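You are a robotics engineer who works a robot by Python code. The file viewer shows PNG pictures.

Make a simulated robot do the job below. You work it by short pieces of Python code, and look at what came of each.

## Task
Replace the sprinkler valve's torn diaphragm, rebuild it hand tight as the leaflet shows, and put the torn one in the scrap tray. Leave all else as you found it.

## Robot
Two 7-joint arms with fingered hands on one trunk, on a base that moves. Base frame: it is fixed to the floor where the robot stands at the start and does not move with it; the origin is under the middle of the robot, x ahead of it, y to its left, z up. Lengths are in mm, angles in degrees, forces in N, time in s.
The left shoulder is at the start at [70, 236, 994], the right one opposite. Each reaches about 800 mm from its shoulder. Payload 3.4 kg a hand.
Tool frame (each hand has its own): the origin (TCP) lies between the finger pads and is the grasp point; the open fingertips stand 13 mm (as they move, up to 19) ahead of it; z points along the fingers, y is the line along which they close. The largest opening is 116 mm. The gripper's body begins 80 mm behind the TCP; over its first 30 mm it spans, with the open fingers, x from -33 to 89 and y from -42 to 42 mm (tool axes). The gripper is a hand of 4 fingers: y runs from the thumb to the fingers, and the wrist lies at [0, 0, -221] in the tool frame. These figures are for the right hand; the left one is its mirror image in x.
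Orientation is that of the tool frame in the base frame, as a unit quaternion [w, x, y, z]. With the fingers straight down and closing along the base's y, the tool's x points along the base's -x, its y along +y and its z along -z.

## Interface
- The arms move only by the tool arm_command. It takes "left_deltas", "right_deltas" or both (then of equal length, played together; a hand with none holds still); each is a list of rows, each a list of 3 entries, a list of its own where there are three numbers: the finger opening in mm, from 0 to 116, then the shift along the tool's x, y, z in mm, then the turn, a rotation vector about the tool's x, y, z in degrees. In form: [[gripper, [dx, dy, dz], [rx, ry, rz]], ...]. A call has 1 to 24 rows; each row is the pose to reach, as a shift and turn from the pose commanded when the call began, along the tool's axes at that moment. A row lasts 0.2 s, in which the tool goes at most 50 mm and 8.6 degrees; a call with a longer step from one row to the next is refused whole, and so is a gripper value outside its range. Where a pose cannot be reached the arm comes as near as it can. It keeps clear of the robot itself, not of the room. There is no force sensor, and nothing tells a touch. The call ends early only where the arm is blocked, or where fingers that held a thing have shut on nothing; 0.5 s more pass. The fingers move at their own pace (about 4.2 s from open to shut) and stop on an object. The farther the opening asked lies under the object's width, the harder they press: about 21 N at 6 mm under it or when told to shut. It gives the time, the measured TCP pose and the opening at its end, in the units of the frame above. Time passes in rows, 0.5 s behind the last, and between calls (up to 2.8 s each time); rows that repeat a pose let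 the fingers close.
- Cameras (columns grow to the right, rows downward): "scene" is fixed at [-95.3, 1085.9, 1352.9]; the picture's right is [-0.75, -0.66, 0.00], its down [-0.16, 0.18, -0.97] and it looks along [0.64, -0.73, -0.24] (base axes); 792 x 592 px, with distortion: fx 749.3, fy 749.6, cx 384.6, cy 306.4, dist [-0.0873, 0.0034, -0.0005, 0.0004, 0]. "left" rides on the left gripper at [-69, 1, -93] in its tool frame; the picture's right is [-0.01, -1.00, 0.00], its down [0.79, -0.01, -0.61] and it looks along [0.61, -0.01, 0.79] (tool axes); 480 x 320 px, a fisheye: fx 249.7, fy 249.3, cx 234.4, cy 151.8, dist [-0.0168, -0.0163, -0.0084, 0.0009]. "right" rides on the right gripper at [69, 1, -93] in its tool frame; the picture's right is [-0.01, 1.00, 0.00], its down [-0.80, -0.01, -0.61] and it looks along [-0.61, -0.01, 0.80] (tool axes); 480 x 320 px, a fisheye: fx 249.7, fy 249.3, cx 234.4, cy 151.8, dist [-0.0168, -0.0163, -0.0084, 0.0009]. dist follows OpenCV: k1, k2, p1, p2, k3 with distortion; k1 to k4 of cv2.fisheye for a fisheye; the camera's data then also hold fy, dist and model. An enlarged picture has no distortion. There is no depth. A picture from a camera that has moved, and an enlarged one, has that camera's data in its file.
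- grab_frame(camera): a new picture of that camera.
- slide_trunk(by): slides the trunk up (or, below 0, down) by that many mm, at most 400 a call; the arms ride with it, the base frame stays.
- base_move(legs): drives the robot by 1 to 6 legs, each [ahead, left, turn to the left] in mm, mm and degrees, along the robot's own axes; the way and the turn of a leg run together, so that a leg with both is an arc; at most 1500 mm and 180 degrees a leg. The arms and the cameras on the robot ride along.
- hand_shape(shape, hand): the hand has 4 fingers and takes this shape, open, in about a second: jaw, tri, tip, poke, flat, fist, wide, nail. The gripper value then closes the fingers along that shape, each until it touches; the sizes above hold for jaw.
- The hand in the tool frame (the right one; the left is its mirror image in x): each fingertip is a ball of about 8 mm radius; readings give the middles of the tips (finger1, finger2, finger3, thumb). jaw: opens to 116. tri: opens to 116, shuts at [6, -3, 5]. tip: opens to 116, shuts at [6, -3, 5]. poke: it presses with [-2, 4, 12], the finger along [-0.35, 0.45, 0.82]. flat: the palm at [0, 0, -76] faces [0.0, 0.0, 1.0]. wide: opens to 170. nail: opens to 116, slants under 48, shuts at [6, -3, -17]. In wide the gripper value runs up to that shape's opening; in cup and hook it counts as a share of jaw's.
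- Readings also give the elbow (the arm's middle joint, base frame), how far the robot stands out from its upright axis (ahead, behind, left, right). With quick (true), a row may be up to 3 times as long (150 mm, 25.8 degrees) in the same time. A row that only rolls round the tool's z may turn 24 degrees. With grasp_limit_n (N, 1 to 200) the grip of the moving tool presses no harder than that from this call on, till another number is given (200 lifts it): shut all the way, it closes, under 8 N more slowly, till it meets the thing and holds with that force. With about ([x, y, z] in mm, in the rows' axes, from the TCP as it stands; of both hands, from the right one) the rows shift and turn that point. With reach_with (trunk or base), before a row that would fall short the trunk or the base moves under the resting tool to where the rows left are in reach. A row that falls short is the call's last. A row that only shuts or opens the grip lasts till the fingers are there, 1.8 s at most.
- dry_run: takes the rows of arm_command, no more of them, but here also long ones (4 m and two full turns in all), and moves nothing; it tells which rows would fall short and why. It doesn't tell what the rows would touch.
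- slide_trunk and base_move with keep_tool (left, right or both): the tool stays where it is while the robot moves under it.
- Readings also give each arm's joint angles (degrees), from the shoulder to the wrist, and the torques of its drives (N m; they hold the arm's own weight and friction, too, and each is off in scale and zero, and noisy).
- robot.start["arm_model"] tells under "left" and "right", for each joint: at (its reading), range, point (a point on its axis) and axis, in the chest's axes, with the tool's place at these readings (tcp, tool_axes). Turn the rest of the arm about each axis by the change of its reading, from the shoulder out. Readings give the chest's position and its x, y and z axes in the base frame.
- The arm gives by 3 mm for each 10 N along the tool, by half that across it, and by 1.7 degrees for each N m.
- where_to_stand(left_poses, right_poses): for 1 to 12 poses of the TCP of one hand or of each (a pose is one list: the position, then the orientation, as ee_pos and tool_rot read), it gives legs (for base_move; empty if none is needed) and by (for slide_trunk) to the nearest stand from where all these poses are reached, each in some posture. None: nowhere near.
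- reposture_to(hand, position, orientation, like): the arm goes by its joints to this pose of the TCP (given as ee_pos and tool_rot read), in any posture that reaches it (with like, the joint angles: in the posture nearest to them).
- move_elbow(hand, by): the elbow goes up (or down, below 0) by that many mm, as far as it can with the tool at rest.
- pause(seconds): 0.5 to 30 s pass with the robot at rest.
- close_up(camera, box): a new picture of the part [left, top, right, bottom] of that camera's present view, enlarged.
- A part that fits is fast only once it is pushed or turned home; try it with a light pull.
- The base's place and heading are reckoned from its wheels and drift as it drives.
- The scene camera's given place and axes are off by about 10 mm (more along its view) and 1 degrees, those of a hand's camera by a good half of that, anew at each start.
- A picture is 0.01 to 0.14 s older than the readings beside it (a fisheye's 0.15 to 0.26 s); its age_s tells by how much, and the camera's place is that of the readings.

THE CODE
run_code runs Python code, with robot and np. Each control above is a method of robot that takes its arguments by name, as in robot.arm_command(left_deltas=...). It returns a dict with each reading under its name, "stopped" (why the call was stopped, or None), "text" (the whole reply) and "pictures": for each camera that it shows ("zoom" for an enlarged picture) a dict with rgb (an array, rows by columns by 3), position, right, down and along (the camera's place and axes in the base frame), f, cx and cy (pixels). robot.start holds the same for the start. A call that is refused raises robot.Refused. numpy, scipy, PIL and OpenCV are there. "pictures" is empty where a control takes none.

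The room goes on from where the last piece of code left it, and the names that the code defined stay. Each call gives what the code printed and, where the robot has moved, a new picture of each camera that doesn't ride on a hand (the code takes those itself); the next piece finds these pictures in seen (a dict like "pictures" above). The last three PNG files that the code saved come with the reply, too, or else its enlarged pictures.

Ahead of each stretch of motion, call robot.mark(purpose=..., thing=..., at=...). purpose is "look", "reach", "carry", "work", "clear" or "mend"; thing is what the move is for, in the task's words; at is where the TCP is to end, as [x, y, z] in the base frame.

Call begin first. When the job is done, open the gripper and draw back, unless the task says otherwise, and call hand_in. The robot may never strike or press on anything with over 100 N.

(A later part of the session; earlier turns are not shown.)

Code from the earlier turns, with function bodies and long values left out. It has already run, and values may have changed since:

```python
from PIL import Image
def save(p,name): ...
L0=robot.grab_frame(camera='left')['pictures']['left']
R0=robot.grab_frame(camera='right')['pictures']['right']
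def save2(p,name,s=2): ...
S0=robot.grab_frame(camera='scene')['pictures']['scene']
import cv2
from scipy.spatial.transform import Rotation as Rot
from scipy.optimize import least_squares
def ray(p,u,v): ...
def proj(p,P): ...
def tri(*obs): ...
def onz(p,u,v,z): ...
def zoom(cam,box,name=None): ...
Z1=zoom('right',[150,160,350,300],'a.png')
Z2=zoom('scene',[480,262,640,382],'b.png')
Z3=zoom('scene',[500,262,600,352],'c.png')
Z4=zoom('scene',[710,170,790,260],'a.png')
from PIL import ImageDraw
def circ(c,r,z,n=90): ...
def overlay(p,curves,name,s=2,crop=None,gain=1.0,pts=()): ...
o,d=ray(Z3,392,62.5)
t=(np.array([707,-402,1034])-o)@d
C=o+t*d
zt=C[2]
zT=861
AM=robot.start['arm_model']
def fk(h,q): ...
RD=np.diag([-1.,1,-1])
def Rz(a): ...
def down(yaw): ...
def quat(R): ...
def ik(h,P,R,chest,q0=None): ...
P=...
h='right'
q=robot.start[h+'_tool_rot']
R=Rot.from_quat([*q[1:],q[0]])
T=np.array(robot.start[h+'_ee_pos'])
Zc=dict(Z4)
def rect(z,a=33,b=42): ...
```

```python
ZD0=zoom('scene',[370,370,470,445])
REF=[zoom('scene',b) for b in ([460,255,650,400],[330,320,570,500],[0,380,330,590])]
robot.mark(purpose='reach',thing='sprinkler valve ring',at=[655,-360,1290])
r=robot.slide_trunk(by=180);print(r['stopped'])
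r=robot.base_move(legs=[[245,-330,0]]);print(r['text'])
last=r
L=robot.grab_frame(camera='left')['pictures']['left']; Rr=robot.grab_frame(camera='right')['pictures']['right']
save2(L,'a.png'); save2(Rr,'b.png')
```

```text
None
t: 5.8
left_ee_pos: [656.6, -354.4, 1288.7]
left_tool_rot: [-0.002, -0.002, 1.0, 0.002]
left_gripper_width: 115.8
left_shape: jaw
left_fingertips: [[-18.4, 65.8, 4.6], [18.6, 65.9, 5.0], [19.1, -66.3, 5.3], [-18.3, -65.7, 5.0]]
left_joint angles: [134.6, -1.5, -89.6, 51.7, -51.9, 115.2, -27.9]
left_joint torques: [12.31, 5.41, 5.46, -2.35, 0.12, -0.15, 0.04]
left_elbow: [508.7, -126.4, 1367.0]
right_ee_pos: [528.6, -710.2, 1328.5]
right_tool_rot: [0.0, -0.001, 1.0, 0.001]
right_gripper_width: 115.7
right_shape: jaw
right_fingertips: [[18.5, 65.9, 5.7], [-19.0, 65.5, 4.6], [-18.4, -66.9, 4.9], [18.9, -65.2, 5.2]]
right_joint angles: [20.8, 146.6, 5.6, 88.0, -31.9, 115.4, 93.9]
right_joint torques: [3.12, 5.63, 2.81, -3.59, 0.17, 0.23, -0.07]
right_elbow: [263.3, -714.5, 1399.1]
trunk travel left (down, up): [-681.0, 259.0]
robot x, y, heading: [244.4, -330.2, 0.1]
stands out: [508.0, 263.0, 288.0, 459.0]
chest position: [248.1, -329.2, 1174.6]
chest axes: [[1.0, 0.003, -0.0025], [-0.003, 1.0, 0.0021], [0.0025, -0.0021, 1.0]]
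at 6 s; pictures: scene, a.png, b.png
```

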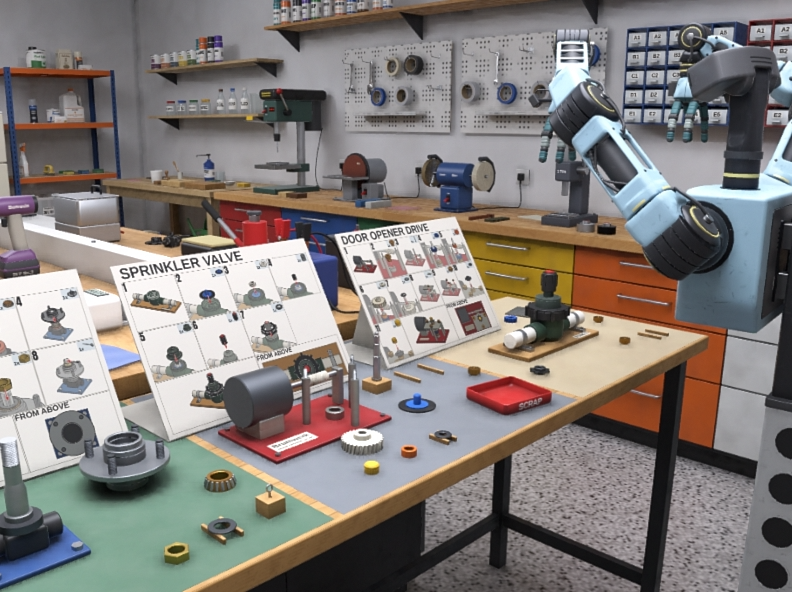

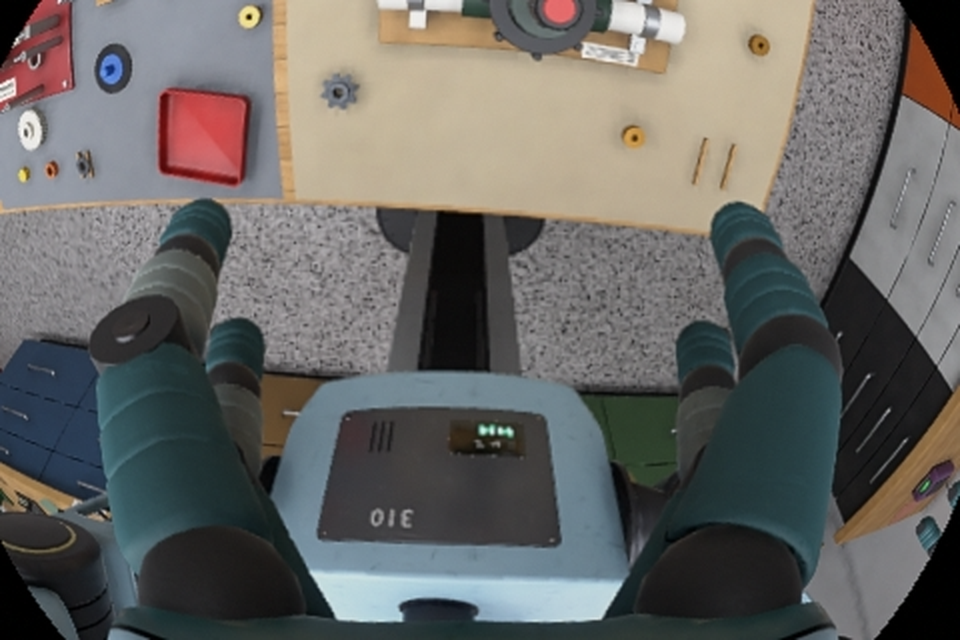

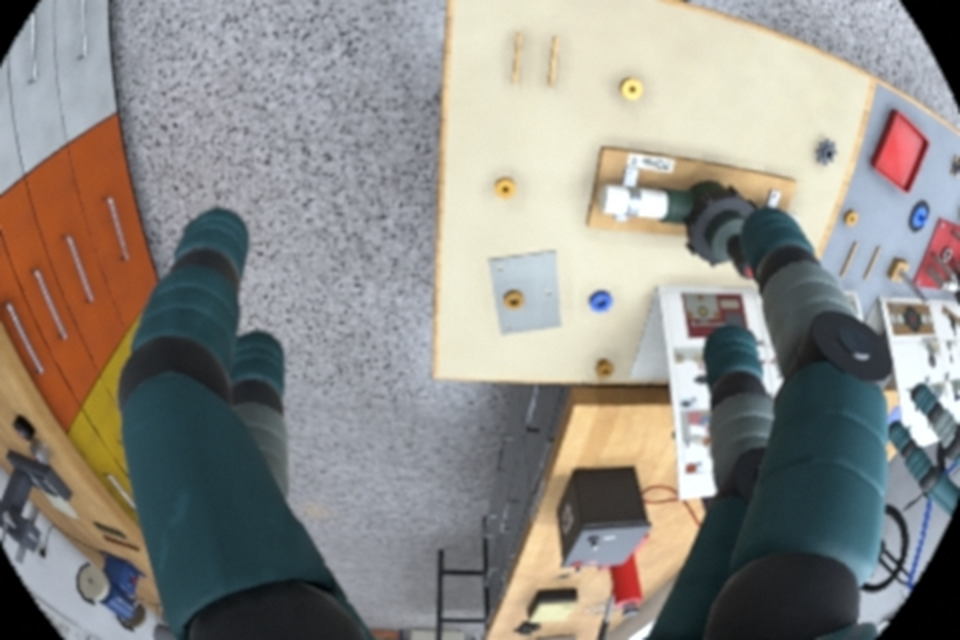

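```python
LA=zoom('left',[220,0,320,70],'a.png')
LB=zoom('left',[150,0,340,110],'b.png')
RA=zoom('right',[290,30,430,160],'c.png')
LC=zoom('left',[30,5,135,100]);LD=zoom('left',[35,14,80,55])
for z in (LA,LB,RA):print(z['f'],z['cx'],z['cy'],z['position'],np.round(z['along'],3).tolist())
```

```text
984.8 65.9 775.8 [ 726.  -353.2 1380.4] [-0.608, -0.004, -0.794]
505.6 209.0 477.5 [ 726.  -353.2 1380.4] [-0.608, -0.004, -0.794]
491.6 -111.8 413.6 [ 458.8 -710.6 1421.2] [0.606, -0.001, -0.795]
at 6 s; pictures: a.png, b.png, c.png
```

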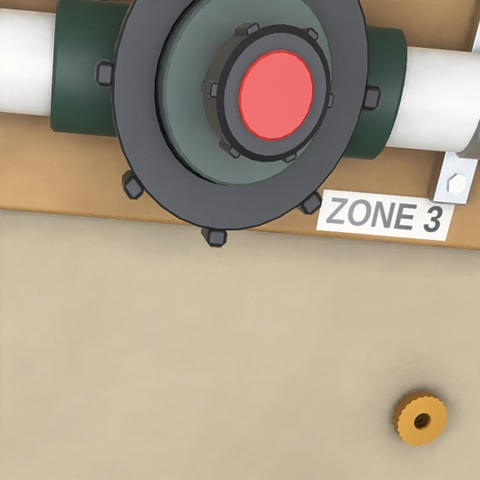

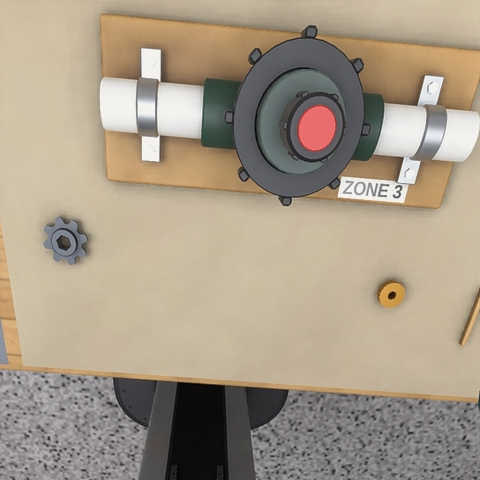

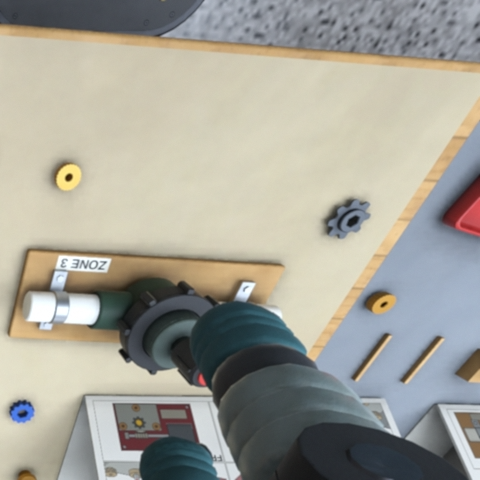

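```python
print(onz(LA,276,94.5,1033), tri((LA,276,94.5),(Z1,180,327),(Z3,392,62)))
ribs=np.array([onz(LB,u,v,950) for u,v in [(310,31),(358,64),(366,129),(335,184),(286.5,201),(243.5,175),(231.5,116.5),(255,54)]])
c=ribs.mean(0);print(c,np.degrees(np.arctan2(*(ribs-c)[:,1::-1].T)),np.linalg.norm(ribs-c,axis=1))
print('nut',tri((LB,392,295),(RA,68.5,177.5)),tri((LB,392,295),(RA,68.5,177.5),(Z2,713,370),(Z1,66,110)))
print('spr',tri((LB,63.5,242),(RA,353,220)),tri((LB,63.5,242),(RA,353,220),(Z2,294,511),(Z1,356,134)))
def Rof(r,h='left'):
    q=r[h+'_tool_rot'];return Rot.from_quat([*q[1:],q[0]]).as_matrix()
def yawof(R):
    M=R@RD.T;return np.degrees(np.arctan2(M[1,0]-M[0,1],M[0,0]+M[1,1]))
# commanded state of the left hand
cmd=dict(p=np.array(last['left_ee_pos'],float),R=Rof(last),yaw=yawof(Rof(last)),g=116)
def plan(wps,v=40,w=8.0,ease=True):
    """wps: list of (pos, yaw, grip); tool stays straight down. returns poses"""
    K=[np.r_[cmd['p'],cmd['yaw']]]+[np.r_[np.array(p,float),y] for p,y,g in wps]
    G=[g for p,y,g in wps]
    c=[max(np.linalg.norm(b[:3]-a[:3])/v,abs(b[3]-a[3])/w,1e-6) for a,b in zip(K,K[1:])]
    s=np.r_[0,np.cumsum(c)];T=s[-1]
    if ease and T>1:
        n=int(np.ceil(T+1.4));wt=np.ones(n);wt[0]=.5;wt[-1]=.35;wt[-2]=min(wt[-2],.75)
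    else: n=max(1,int(np.ceil(T)));wt=np.ones(n)
    u=np.cumsum(wt)/wt.sum()*T;K=np.array(K);out=[]
    for x in u:
        k=np.array([np.interp(x,s,K[:,j]) for j in range(4)]);i=min(np.searchsorted(s,x-1e-9)-1,len(G)-1)
        out.append((k[:3],k[3],G[max(i,0)]))
    return out
def rows_of(poses):
    R0=cmd['R'];p0=cmd['p'];rows=[]
    for p,y,g in poses:
        rv=Rot.from_matrix(R0.T@down(y)).as_rotvec(degrees=True)
        rows.append([float(g),[float(x) for x in R0.T@(p-p0)],[float(x) for x in rv]])
    return rows
def show(r):
    R=Rof(r);print('t',r['t'],'stopped',r['stopped'],'pos',r['left_ee_pos'],'cmd',cmd['p'],'yaw %.1f (cmd %.1f)'%(yawof(R),cmd['yaw']),'tilt',np.round(np.degrees(R[:2,2]),2).tolist(),'w',r['left_gripper_width'])
    print(' tips',np.array(r['left_fingertips']).tolist(),'\n q',r['left_joint angles'],'tq',np.array(r['left_joint torques']).tolist())
def play(poses,quiet=False,**kw):
    global last
    while poses:
        n=min(24,len(poses))
        while abs(poses[n-1][1]-cmd['yaw'])>178:n-=1
        ch,poses=poses[:n],poses[n:]
        r=robot.arm_command(left_deltas=rows_of(ch),**kw);last=r
        cmd.update(p=np.array(ch[-1][0]),yaw=ch[-1][1],R=down(ch[-1][1]),g=ch[-1][2])
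        if r['stopped']:
            print(r['text']);raise RuntimeError('stopped')
    if not quiet:show(r)
    return r
def go(*wps,v=40,w=8.0,ease=True,**kw):return play(plan(list(wps),v,w,ease),**kw)
ps=plan([([707,-402,1065],-128,116)]);print(len(ps));print(robot.dry_run(left_deltas=rows_of(ps))['text'])
```

```text
[ 709.9 -413.2 1033. ] (array([ 709.9, -407.7, 1033.2]), [5.4, 5.8, 3.2])
[ 708.7 -414.   950. ] [  -2.5  -48.1  -93.6 -139.1  176.5  131.2   86.1   41.5] [48.2 48.2 48.2 48.7 48.5 48.2 46.5 48.8]
nut (array([ 570.9, -529.2,  886.2]), [0.6, 0.6]) (array([ 570.4, -527.2,  877.1]), [5.4, 2.3, 2.6, 3.5])
spr (array([ 614.5, -219.9,  885.9]), [1.0, 1.0]) (array([ 613.8, -211.7,  875. ]), [5.9, 3.4, 1.0, 4.5])
18
every row is in reach
left fingertips at the last pose, as now bent (base frame): [[746.0, -456.0, 1061.0], [769.0, -426.0, 1061.0], [665.0, -344.0, 1060.0], [642.0, -374.0, 1060.0]]
at 6 s; pictures: scene
```

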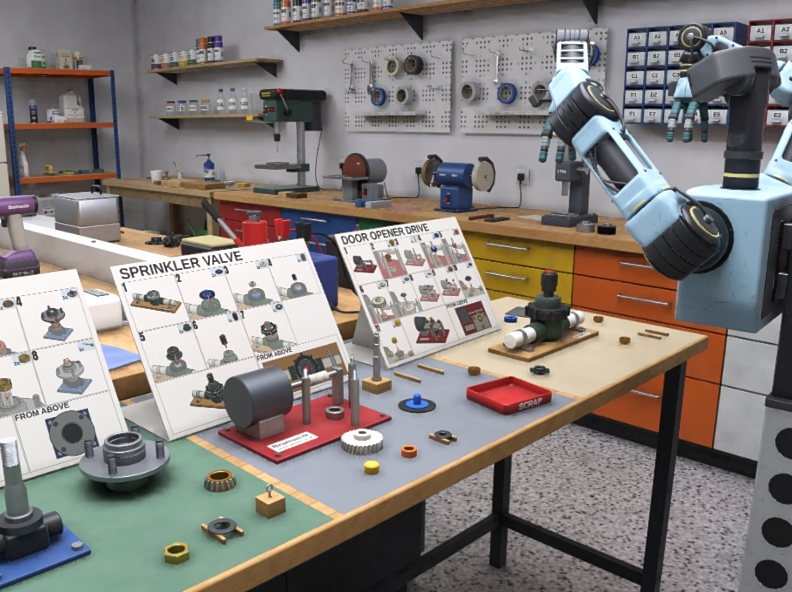

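```python
robot.mark(purpose='reach',thing='sprinkler valve ring',at=[709,-412,960])
go(([709,-412,1060],-138.5,106),w=8.3)
def cam(c='left'):return robot.grab_frame(camera=c)['pictures'][c]
def zat(c,P,half,name=None):
    p=cam(c);u,v=proj(p,P)[0];H,W=p['rgb'].shape[:2];hy=half if c!='scene' else half*.74
    return zoom(c,[max(0,u-half),max(0,v-hy),min(W,u+half),min(H,v+hy)],name)
L1=zat('left',[709,-412,985],65,'a.png');L1r=last
S1=zat('scene',[706,-402,1030],62,'b.png')
save2(cam(),'c.png')
```

```text
t 10.7 stopped None pos [707.5, -409.8, 1059.9] cmd [ 709. -412. 1060.] yaw -138.2 (cmd -138.5) tilt [-0.03, -0.26] w 106.5
 tips [[-19.1, 60.7, 5.4], [18.8, 61.1, 4.8], [19.0, -61.0, 4.6], [-19.3, -60.4, 5.3]] 
 q [106.1, -2.9, -90.6, 66.6, -74.6, 94.8, -158.4] tq [14.99, 2.79, 7.75, -1.47, 0.07, -0.03, 0.04]
at 11 s; pictures: scene, a.png, b.png, c.png
```

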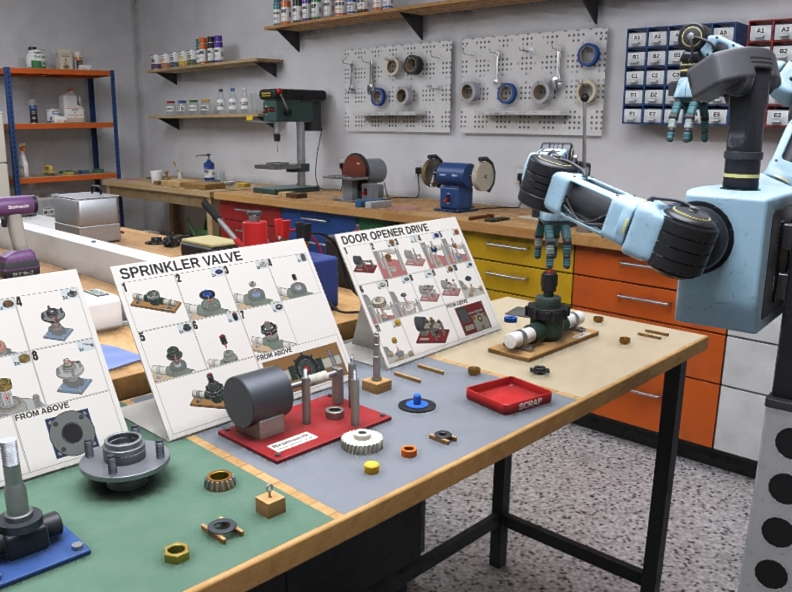

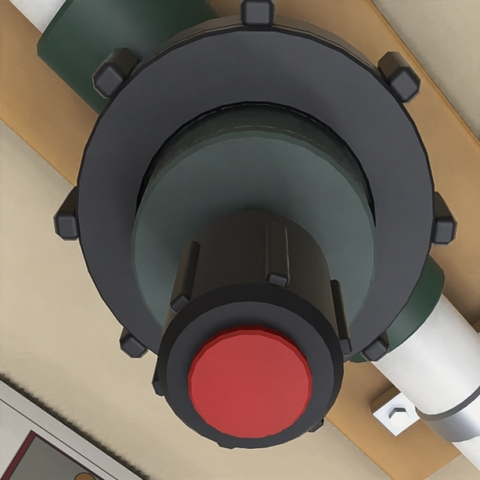

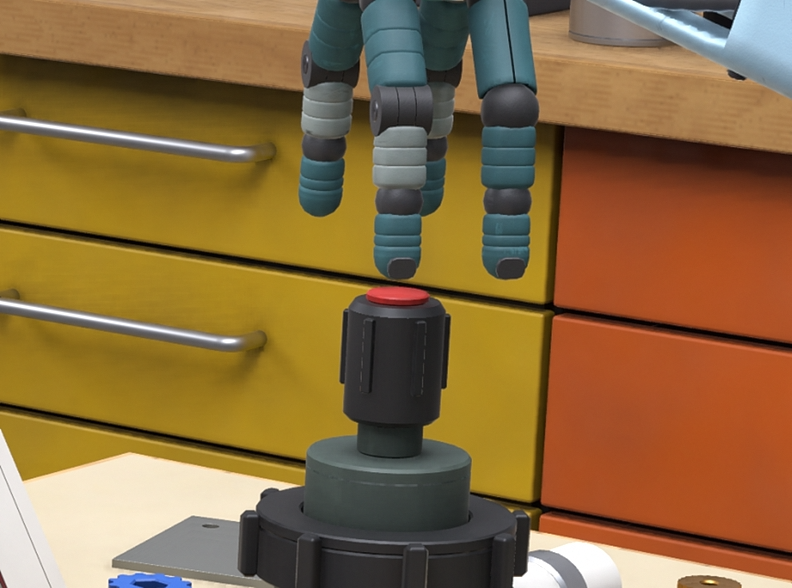

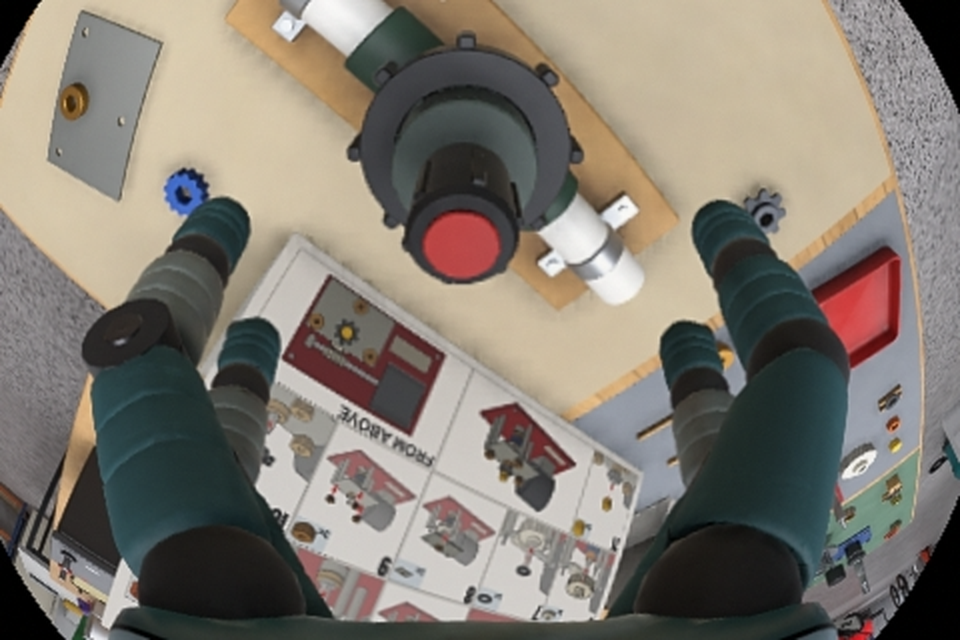

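```python
def tipsW(r):return np.array(r['left_ee_pos'])+np.array(r['left_fingertips'])@Rof(r).T
def mosaic(ps,name,cols=2,gain=1.0):
    ims=[np.asarray(p['rgb'] if isinstance(p,dict) else p) for p in ps];h=max(i.shape[0] for i in ims);w=max(i.shape[1] for i in ims)
    M=np.zeros((h*((len(ims)+cols-1)//cols),w*cols,3))
    for k,i in enumerate(ims):M[k//cols*h:k//cols*h+i.shape[0],k%cols*w:k%cols*w+i.shape[1]]=i[...,:3]
    Image.fromarray((255*(M/255)**(1/gain)).astype(np.uint8)).save(name)
def sph(p,c,r,n=60):
    d=c-p['position'];D=np.linalg.norm(d);d=d/D;a=np.cross(d,[0,0,1.]);a/=np.linalg.norm(a);b=np.cross(d,a)
    t=np.linspace(0,2*np.pi,n,endpoint=False)[:,None];return c-d*r*r/D+r*np.sqrt(1-r*r/D/D)*(np.cos(t)*a+np.sin(t)*b)
TW=tipsW(last);FT=[zat('left',t,30) for t in TW];ims=[]
for p,t in zip(FT,TW):
    overlay(p,[sph(p,t,8)],'tmp.jpg',s=1,gain=1.3,pts=[t]);ims.append(np.array(Image.open('tmp.jpg')))
mosaic(ims,'a.png')
overlay(S1,[sph(S1,t,8) for t in TW],'b.png',s=3,crop=[260,150,560,350])
L1w=zoom('left',[110,0,350,160]);save2(L1w,'c.png')
R=Rof(last);print(R.T@(L1['position']-last['left_ee_pos']),[np.round(R.T@L1[k],4).tolist() for k in('right','down','along')])
```

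```text
[-69.1  -0.5 -92.3] [[-0.0056, -1.0, -0.0016], [0.7953, -0.0034, -0.6061], [0.6061, -0.0047, 0.7953]]
at 11 s; pictures: a.png, b.png, c.png
```

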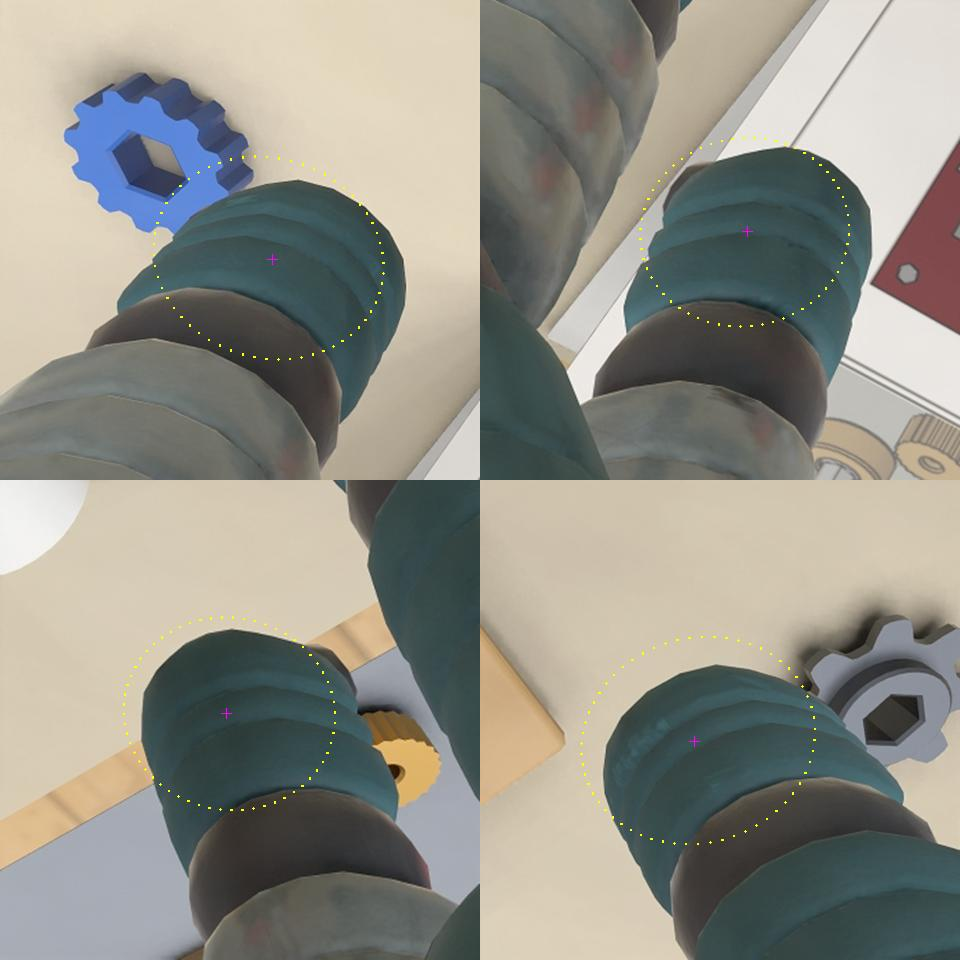

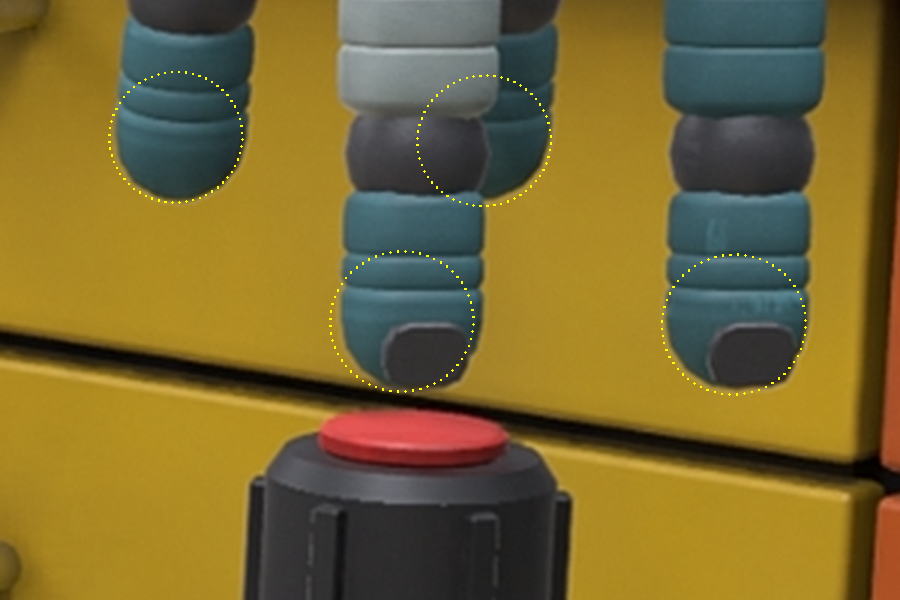

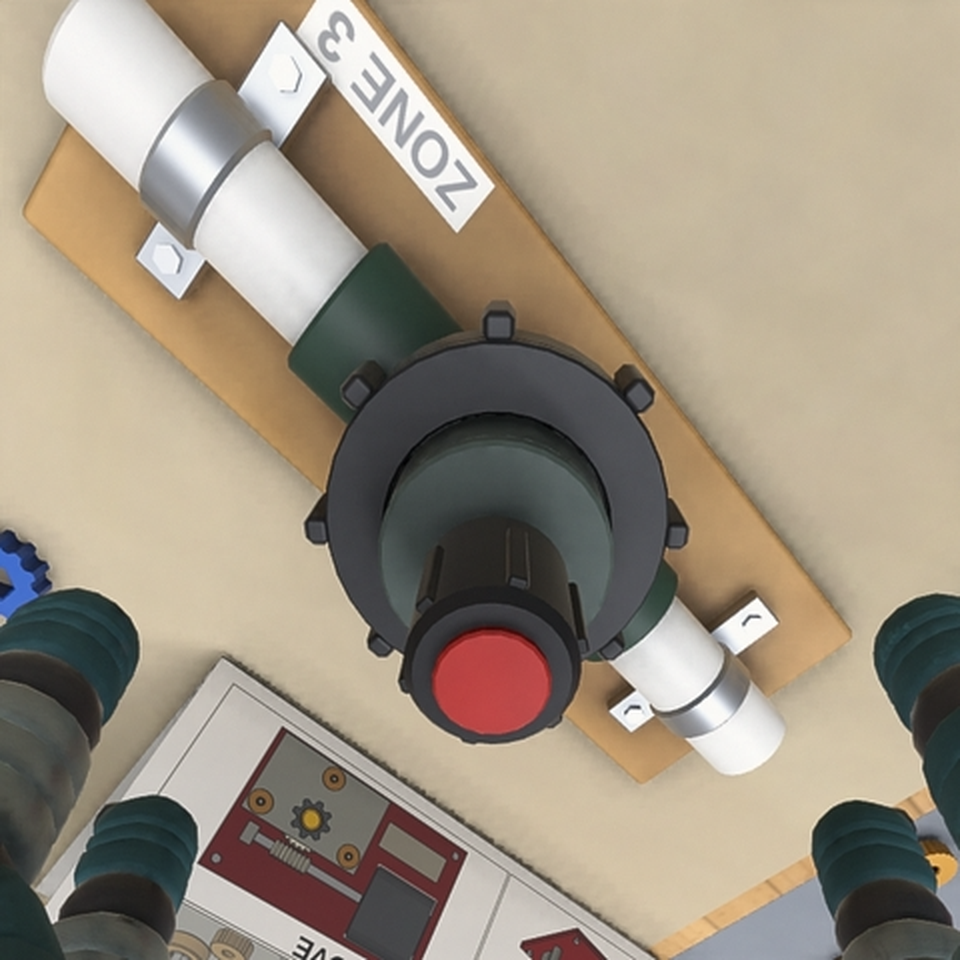

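```python
CT=np.array([-69.4,0.9,-92.6]);CR=np.array([[-0.0056,-1.0,-0.0016],[0.7945,-0.005,-0.6072],[0.6072,-0.0047,0.7945]]).T
CR=Rot.from_matrix(CR).as_matrix()
HE=np.zeros(6)
def camR(p):return Rot.from_matrix(np.stack([p['right'],p['down'],p['along']],1)).as_matrix()
def fix(p,he=None):
    he=HE if he is None else he
    R=camR(p);q=dict(p);q['position']=np.array(p['position'])+R@he[:3];R=R@Rot.from_rotvec(he[3:],degrees=True).as_matrix()
    q['right'],q['down'],q['along']=R.T;return q
def toolof(p):
    R=camR(p)@CR.T;return np.array(p['position'])-R@CT,R
tipn=np.array([[-19,61,5],[19,61,5],[19,-61,5],[-19,-61,5.]])
tipe=[[(298,181),(335,190),(370,215),(395,252),(405,285)],[(785,147),(822,153),(852,177),(869,210)],[(232,149),(198,157),(165,183),(145,220)],[(716,185),(677,193),(640,215),(612,252),(603,290)]]
tipe[1]=[(u-480,v) for u,v in tipe[1]];tipe[3]=[(u-480,v) for u,v in tipe[3]]
ribL1={-3:(257,13),-4:(405,84),3:(444,231),2:(375,350),0:(133,346),-1:(66,225),-2:(108,80)}
ribLA={2:(105,73),3:(133,186),4:(217,238),5:(311,203),6:(372,98)}
ribLB=dict(zip([0,-1,-2,-3,4,3,2,1],[(310,31),(358,64),(366,129),(335,184),(286.5,201),(243.5,175),(230,116.5),(255,54)]))
def tipres(he):
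    res=[]
    for p,t,es in zip(FT,tipn,tipe):
        P,R=toolof(p);c=P+R@t;q=fix(p,he)
        for u,v in es:
            o,d=ray(q,u,v);res.append((np.linalg.norm(np.cross(c-o,d))-7.8)/0.4)
    return res
def f(x):
    he=x[:6];cx,cy,zr,rr,ph,zc=x[6:12];res=tipres(he)
    for p,ob,s in((L1,ribL1,1.5),(LA,ribLA,2.5),(LB,ribLB,2.5)):
        q=fix(p,he)
        if p is not L1:q['position']=q['position']+x[12:15]
        for k,uv in ob.items():
            a=np.radians(ph+45*k);res+=list((proj(q,[cx+rr*np.cos(a),cy+rr*np.sin(a),zr])[0]-uv)/s)
        if p is L1:res+=list((proj(q,[cx,cy,zc])[0]-(250.5,385.5))/1.5)
        if p is LA:res+=list((proj(q,[cx,cy,zc])[0]-(276,95.5))/1.5)
    res+=list(he[:3]/3)+list(he[3:]/0.4)+list(x[12:15]/1.2)+[(zc-zr-82.5)/0.7]
    return res
s=least_squares(f,np.r_[np.zeros(6),709,-412,950,48.3,-3.5,1033,0,0,0]);print(np.round(s.x,2).tolist(),s.cost);print(np.sqrt(np.diag(np.linalg.inv(s.jac.T@s.jac))).round(2).tolist());print(s.fun)
HE=s.x[:6].copy();V=s.x[6:8].copy();print(toolof(L1),np.degrees(toolof(L1)[1][:2,2]),yawof(toolof(L1)[1]))
o,d=ray(S1,397.7,294.3);t=(np.r_[V,1033]-o)@d;print('scene cap',o+t*d)
q=fix(L1);overlay(q,[circ(V,45.3,s.x[8]),circ(V,30.5,s.x[8]),circ(V,11,s.x[11])],'a.png',gain=1.4)
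```

```text
[0.79, -0.44, -0.87, 0.34, -0.47, -0.12, 710.71, -409.03, 946.69, 48.97, -3.77, 1028.33, -1.18, 2.65, 0.07] 11.930851716601374
[0.42, 0.34, 0.36, 0.14, 0.16, 0.12, 0.49, 0.41, 1.52, 0.37, 0.22, 1.22, 0.97, 0.83, 1.13]
[-0.5 -0.5 -0.9 -0.8 -0.   0.6  1.1  0.3 -0.4  0.5  0.4 -0.3 -0.4 -0.5
 -0.1  0.1  0.3  0.5  0.2 -0.9 -0.4  0.2 -0.4 -0.   0.2 -0.3  0.2 -0.2
  0.8 -0.   0.6 -0.3 -1.3  1.  -0.6 -0.2 -0.2  0.5 -0.2 -0.3  0.5 -0.1
  0.3 -0.5 -0.9  0.8  0.6 -0.4  0.3 -0.1  0.2 -0.1  0.2 -0.3 -0.1  0.
 -0.1  0.1 -0.7 -0.   0.  -0.   0.3 -0.1 -0.3  0.8 -1.2 -0.3 -1.   2.2
  0.1 -1.2]
(array([ 706.7, -408.6, 1059.5]), array([[ 0.7,  0.7, -0. ],
       [ 0.7, -0.7, -0. ],
       [-0. ,  0. , -1. ]])) [-0.1 -0.3] -138.1991442149425
scene cap [ 709.4 -409.  1029.8]
at 11 s; pictures: a.png
```

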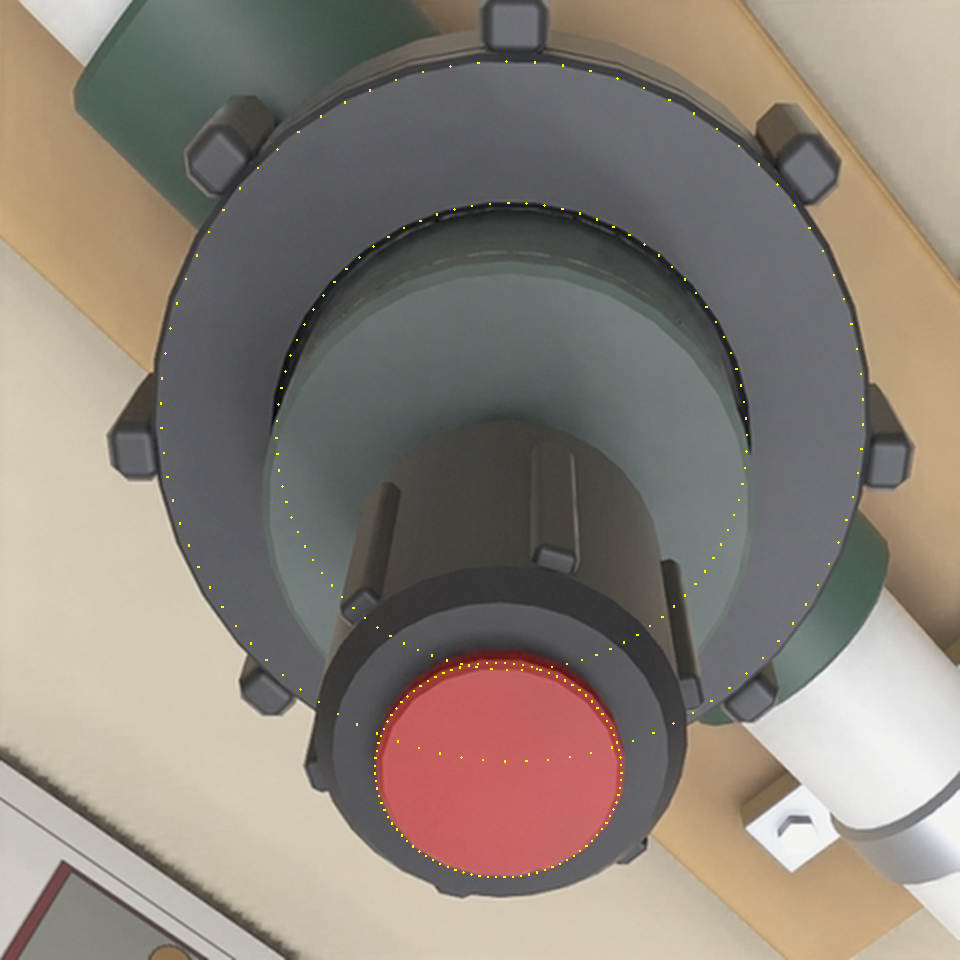

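```python
LOG=[]
def log():
    p=cam();P,R=toolof(p);R2=Rof(last)
    e=np.r_[np.array(last['left_ee_pos'])-cmd['p'],Rot.from_matrix(R2@cmd['R'].T).as_rotvec(degrees=True),P-cmd['p'],Rot.from_matrix(R@cmd['R'].T).as_rotvec(degrees=True)]
    LOG.append(e);print('err',np.round(e,2).tolist())
def rel(p,he=None):
    """left-camera picture, placed by the commanded pose"""
    q=dict(p);q['position']=cmd['p']+cmd['R']@CT;q['right'],q['down'],q['along']=(cmd['R']@CR).T;q['raw']=dict(q);return fix(q,he)
log()
V=np.array([712.4,-412.6])
go(([*V,1035],-138.9,106),([*V,955.5],-138.9,106),v=22);log()
L2=rel(zoom('left',[110,20,360,270]));overlay(L2,[circ(V,45.5,947.7),circ(V,30.5,947.7),circ(V,11,1029.4)],'a.png',gain=1.5)
S2=zat('scene',[709,-409,985],55);overlay(S2,[sph(S2,t,8) for t in tipsW(last)],'b.png',gain=1.4)
```

```text
err [-1.5, 2.2, -0.1, -0.25, 0.03, 0.34, -2.33, 3.37, -0.52, -0.29, 0.1, 0.3]
t 12.7 stopped None pos [712.2, -411.6, 956.5] cmd [ 712.4 -412.6  955.5] yaw -138.9 (cmd -138.9) tilt [-0.17, -0.19] w 106.5
 tips [[-19.1, 60.7, 5.4], [18.8, 61.1, 4.8], [19.0, -61.0, 4.6], [-19.3, -60.4, 5.3]] 
 q [96.4, -2.7, -97.4, 69.4, -81.2, 84.9, -157.7] tq [14.19, 1.41, 7.8, -1.09, -0.02, -0.16, 0.03]
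err [-0.2, 1.0, 1.0, -0.19, 0.17, 0.01, -0.62, 2.9, 0.66, -0.12, 0.15, 0.22]
at 13 s; pictures: scene, a.png, b.png
```

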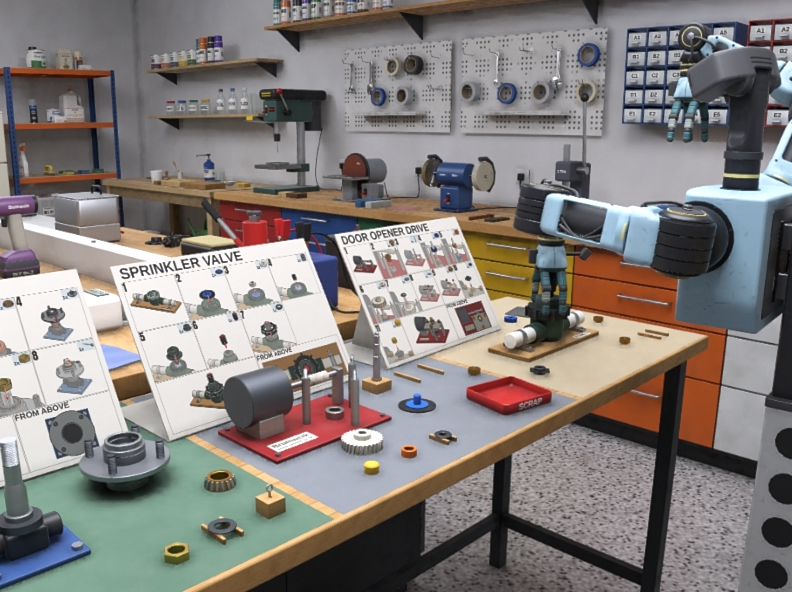

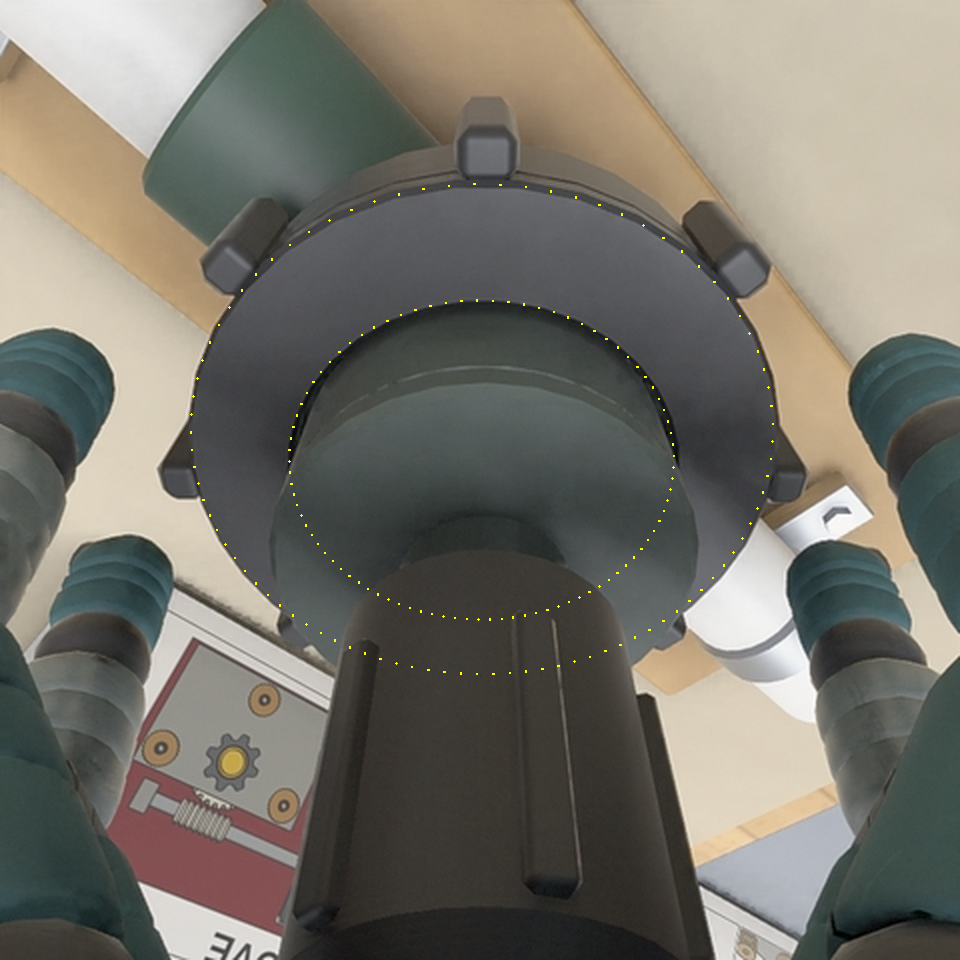

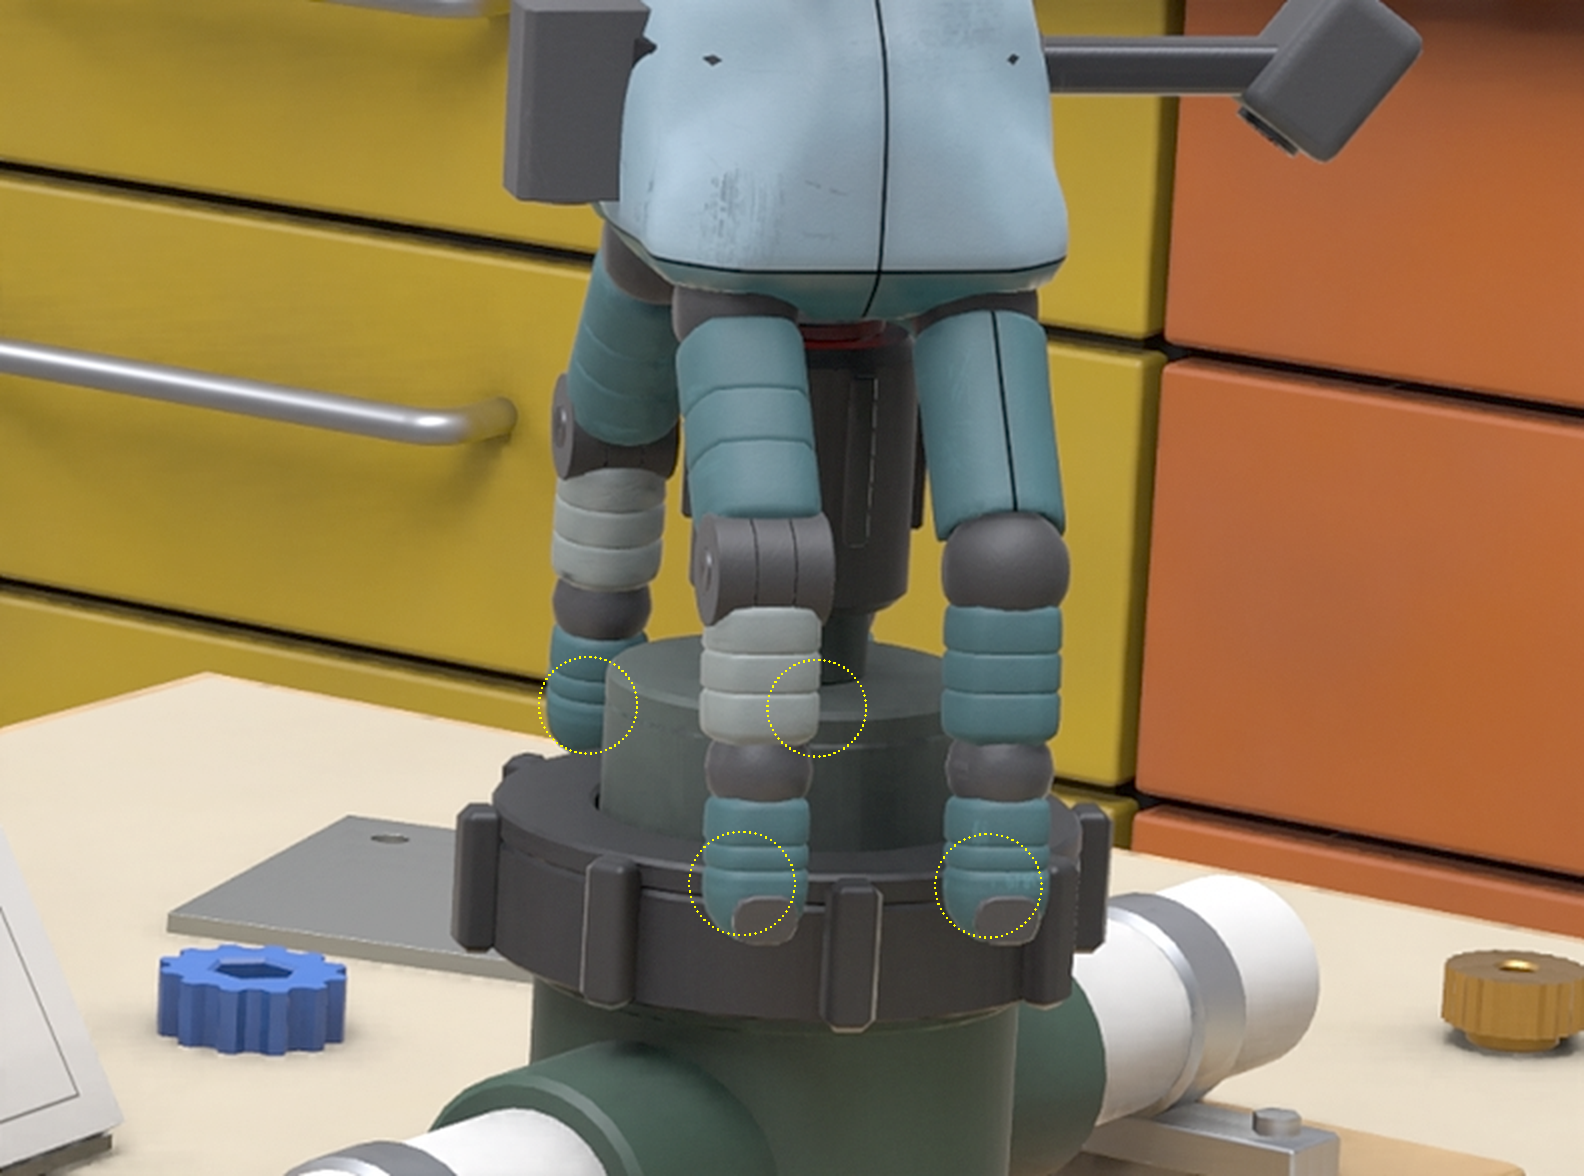

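```python
from scipy.ndimage import map_coordinates,gaussian_filter
from scipy.optimize import minimize
def arc(c,r,z,a0,a1,n=80):
    t=np.radians(np.linspace(a0,a1,n));return np.stack([c[0]+r*np.cos(t),c[1]+r*np.sin(t),np.full(n,z)],1)
def planeshift(pa,pb,P):
    """motion (dx,dy,dz,dyaw about V) of the world points P from picture pa to pb (photometric)"""
    x=np.zeros(4)
    for sg in(6,3,1.2):
        A=gaussian_filter(np.asarray(pa['rgb']).astype(float).mean(2),sg);B=gaussian_filter(np.asarray(pb['rgb']).astype(float).mean(2),sg)
        a=map_coordinates(A,proj(pa,P).T[::-1],order=1);a=(a-a.mean())/a.std()
        def f(x):
            b=map_coordinates(B,proj(pb,(P-[*V,0])@Rz(x[3]).T+[*V,0]+x[:3]).T[::-1],order=1);return (b-b.mean())/b.std()-a
        x=least_squares(lambda y:f(y-10),x+10,diff_step=3e-3,loss='soft_l1',f_scale=.3).x-10
    return x
go(([*V,952],-138.9,90),([*V,952],-138.9,90),ease=False,quiet=True);show(last);log()
L3=rel(zoom('left',[110,20,360,270]));overlay(L3,[circ(V,45.5,947.7),circ(V,30.5,947.7)],'a.png',gain=1.5)
PR=np.concatenate([arc(V,r,947.7,-138.9-52,-138.9+52) for r in np.arange(31,51,0.5)])
print(np.round(planeshift(L2,L3,PR),2).tolist())
S3=zat('scene',[709,-409,985],55);mosaic([S2['rgb'][:,200:600],S3['rgb'][:,200:600]],'b.png',gain=1.3)
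g=lambda p,b:np.asarray(p['rgb'])[b[1]:b[3],b[0]:b[2]].astype(np.float32).mean(2)
def shift(pa,pb,b):
    m=cv2.matchTemplate(cv2.resize(g(pb,[b[0]-15,max(b[1]-15,0),b[2]+15,b[3]+25]),None,fx=4,fy=4),cv2.resize(g(pa,b),None,fx=4,fy=4),cv2.TM_CCOEFF_NORMED);l=cv2.minMaxLoc(m);return l[3][0]/4-15,l[3][1]/4-min(15,b[1]),round(l[1],2)
print(shift(S2,S3,[320,16,520,150]),S3['f']/1690)
```

```text
t 13.6 stopped None pos [711.6, -410.6, 952.6] cmd [ 712.4 -412.6  952. ] yaw -138.9 (cmd -138.9) tilt [-0.17, -0.19] w 90.3
 tips [[-19.5, 52.2, 5.0], [19.0, 51.4, 4.8], [18.9, -50.9, 5.4], [-19.1, -52.0, 5.2]] 
 q [96.1, -2.5, -97.6, 69.7, -81.4, 84.6, -157.6] tq [14.52, 0.91, 8.02, -1.25, 0.01, -0.03, -0.04]
err [-0.8, 2.0, 0.6, -0.19, 0.17, 0.01, -1.78, 2.51, 2.29, -0.14, 0.11, 0.27]
[0.5, -0.62, -0.18, 0.01]
(-1.5, 10.0, 1.0) 3.15189349112426
at 14 s; pictures: scene, a.png, b.png
```

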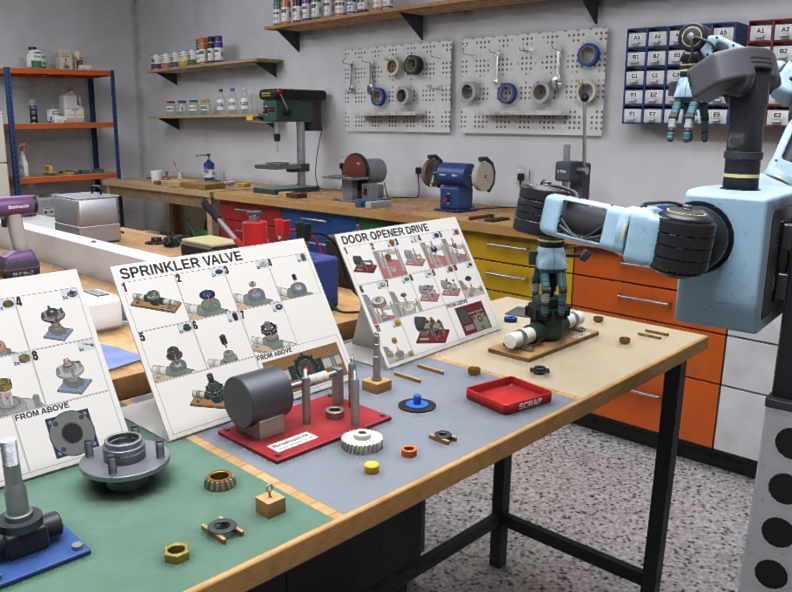

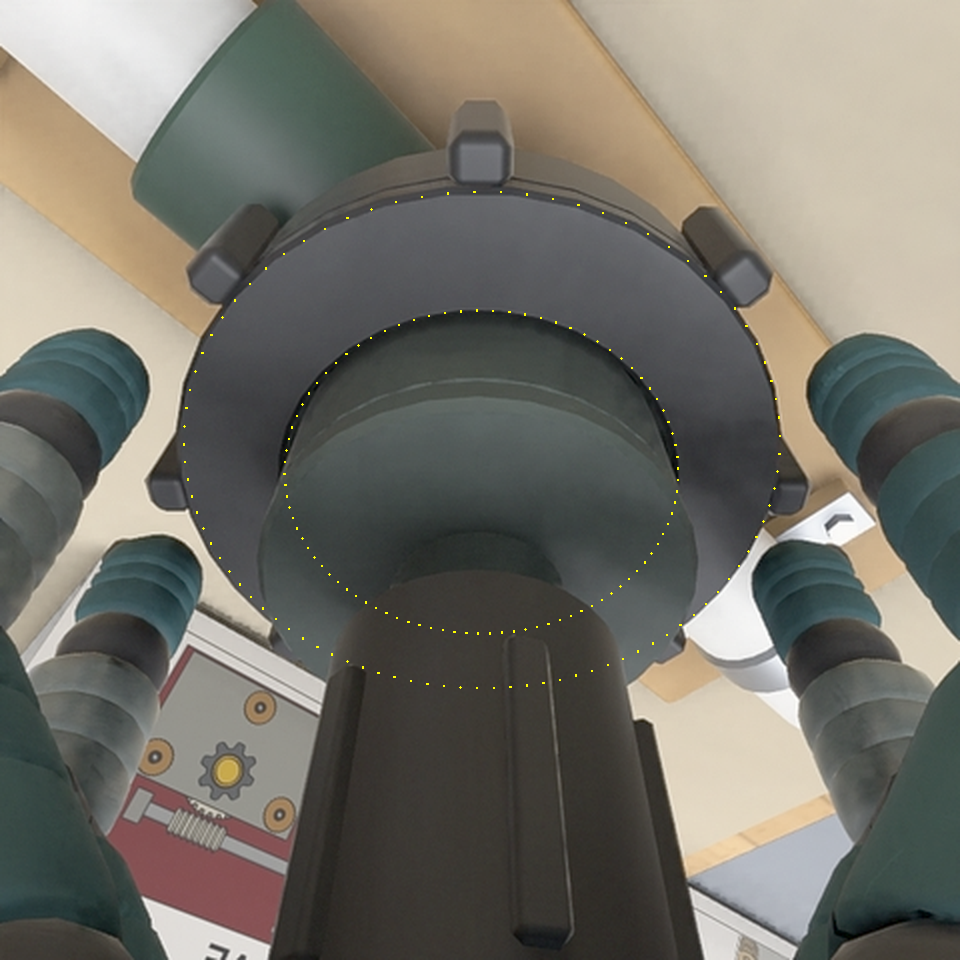

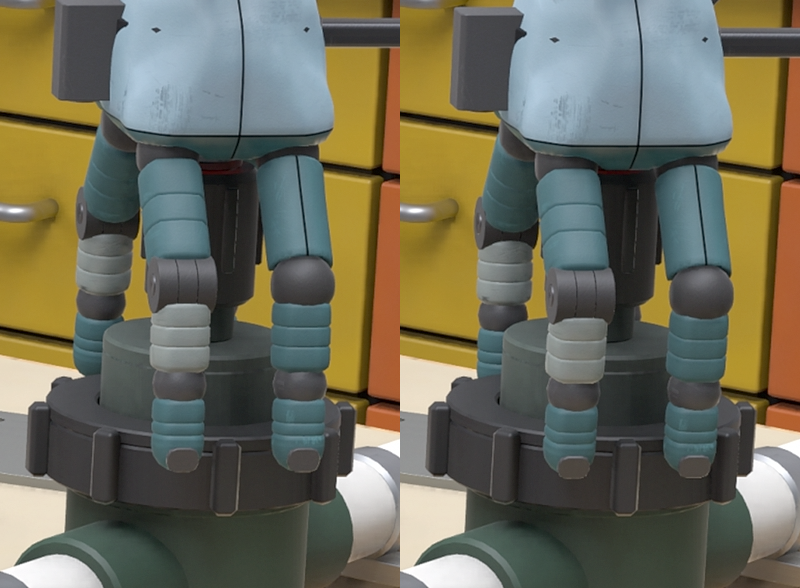

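```python
robot.mark(purpose='work',thing='sprinkler valve ring',at=[*V,951])
r=play([(np.r_[V,951],-138.9,74)]*2)
L4=rel(zoom('left',[110,20,360,270]));print(np.round(planeshift(L2,L4,PR),2).tolist())
if r['left_gripper_width']>79:
    go(([*V,951.2],-113.9,74),w=5);log()
L5=rel(zoom('left',[110,20,360,270]));overlay(L5,[circ(V,45.5,947.7),circ(V,30.5,947.7)],'a.png',gain=1.5)
S4=zat('scene',[709,-409,985],55);mosaic([S3,S4],'b.png',gain=1.3)
```

```text
t 14.7 stopped None pos [709.8, -409.7, 952.0] cmd [ 712.4 -412.6  951. ] yaw -138.9 (cmd -138.9) tilt [-0.07, -0.15] w 79.5
 tips [[-19.0, 48.6, 5.1], [18.9, 47.6, 4.5], [18.3, -47.7, 4.8], [-19.4, -47.2, 5.4]] 
 q [96.0, -2.6, -97.6, 69.6, -81.5, 84.6, -157.6] tq [14.12, -1.25, 8.31, -0.94, 0.27, -0.81, 0.04]
[0.29, -1.13, -0.17, -0.0]
t 16.7 stopped None pos [709.5, -409.9, 952.2] cmd [ 712.4 -412.6  951.2] yaw -114.1 (cmd -113.9) tilt [0.0, 0.0] w 79.5
 tips [[-19.0, 48.6, 5.1], [18.9, 47.6, 4.5], [20.0, -45.9, 4.4], [-19.4, -47.2, 5.4]] 
 q [97.5, -2.9, -99.6, 69.6, -79.6, 83.3, -133.0] tq [14.1, 0.49, 7.15, -1.79, -0.14, -0.37, 0.1]
err [-2.9, 2.7, 1.0, 0.0, 0.0, -0.18, -2.12, 1.83, 1.14, 0.0, -0.06, 0.02]
at 17 s; pictures: scene, a.png, b.png
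```

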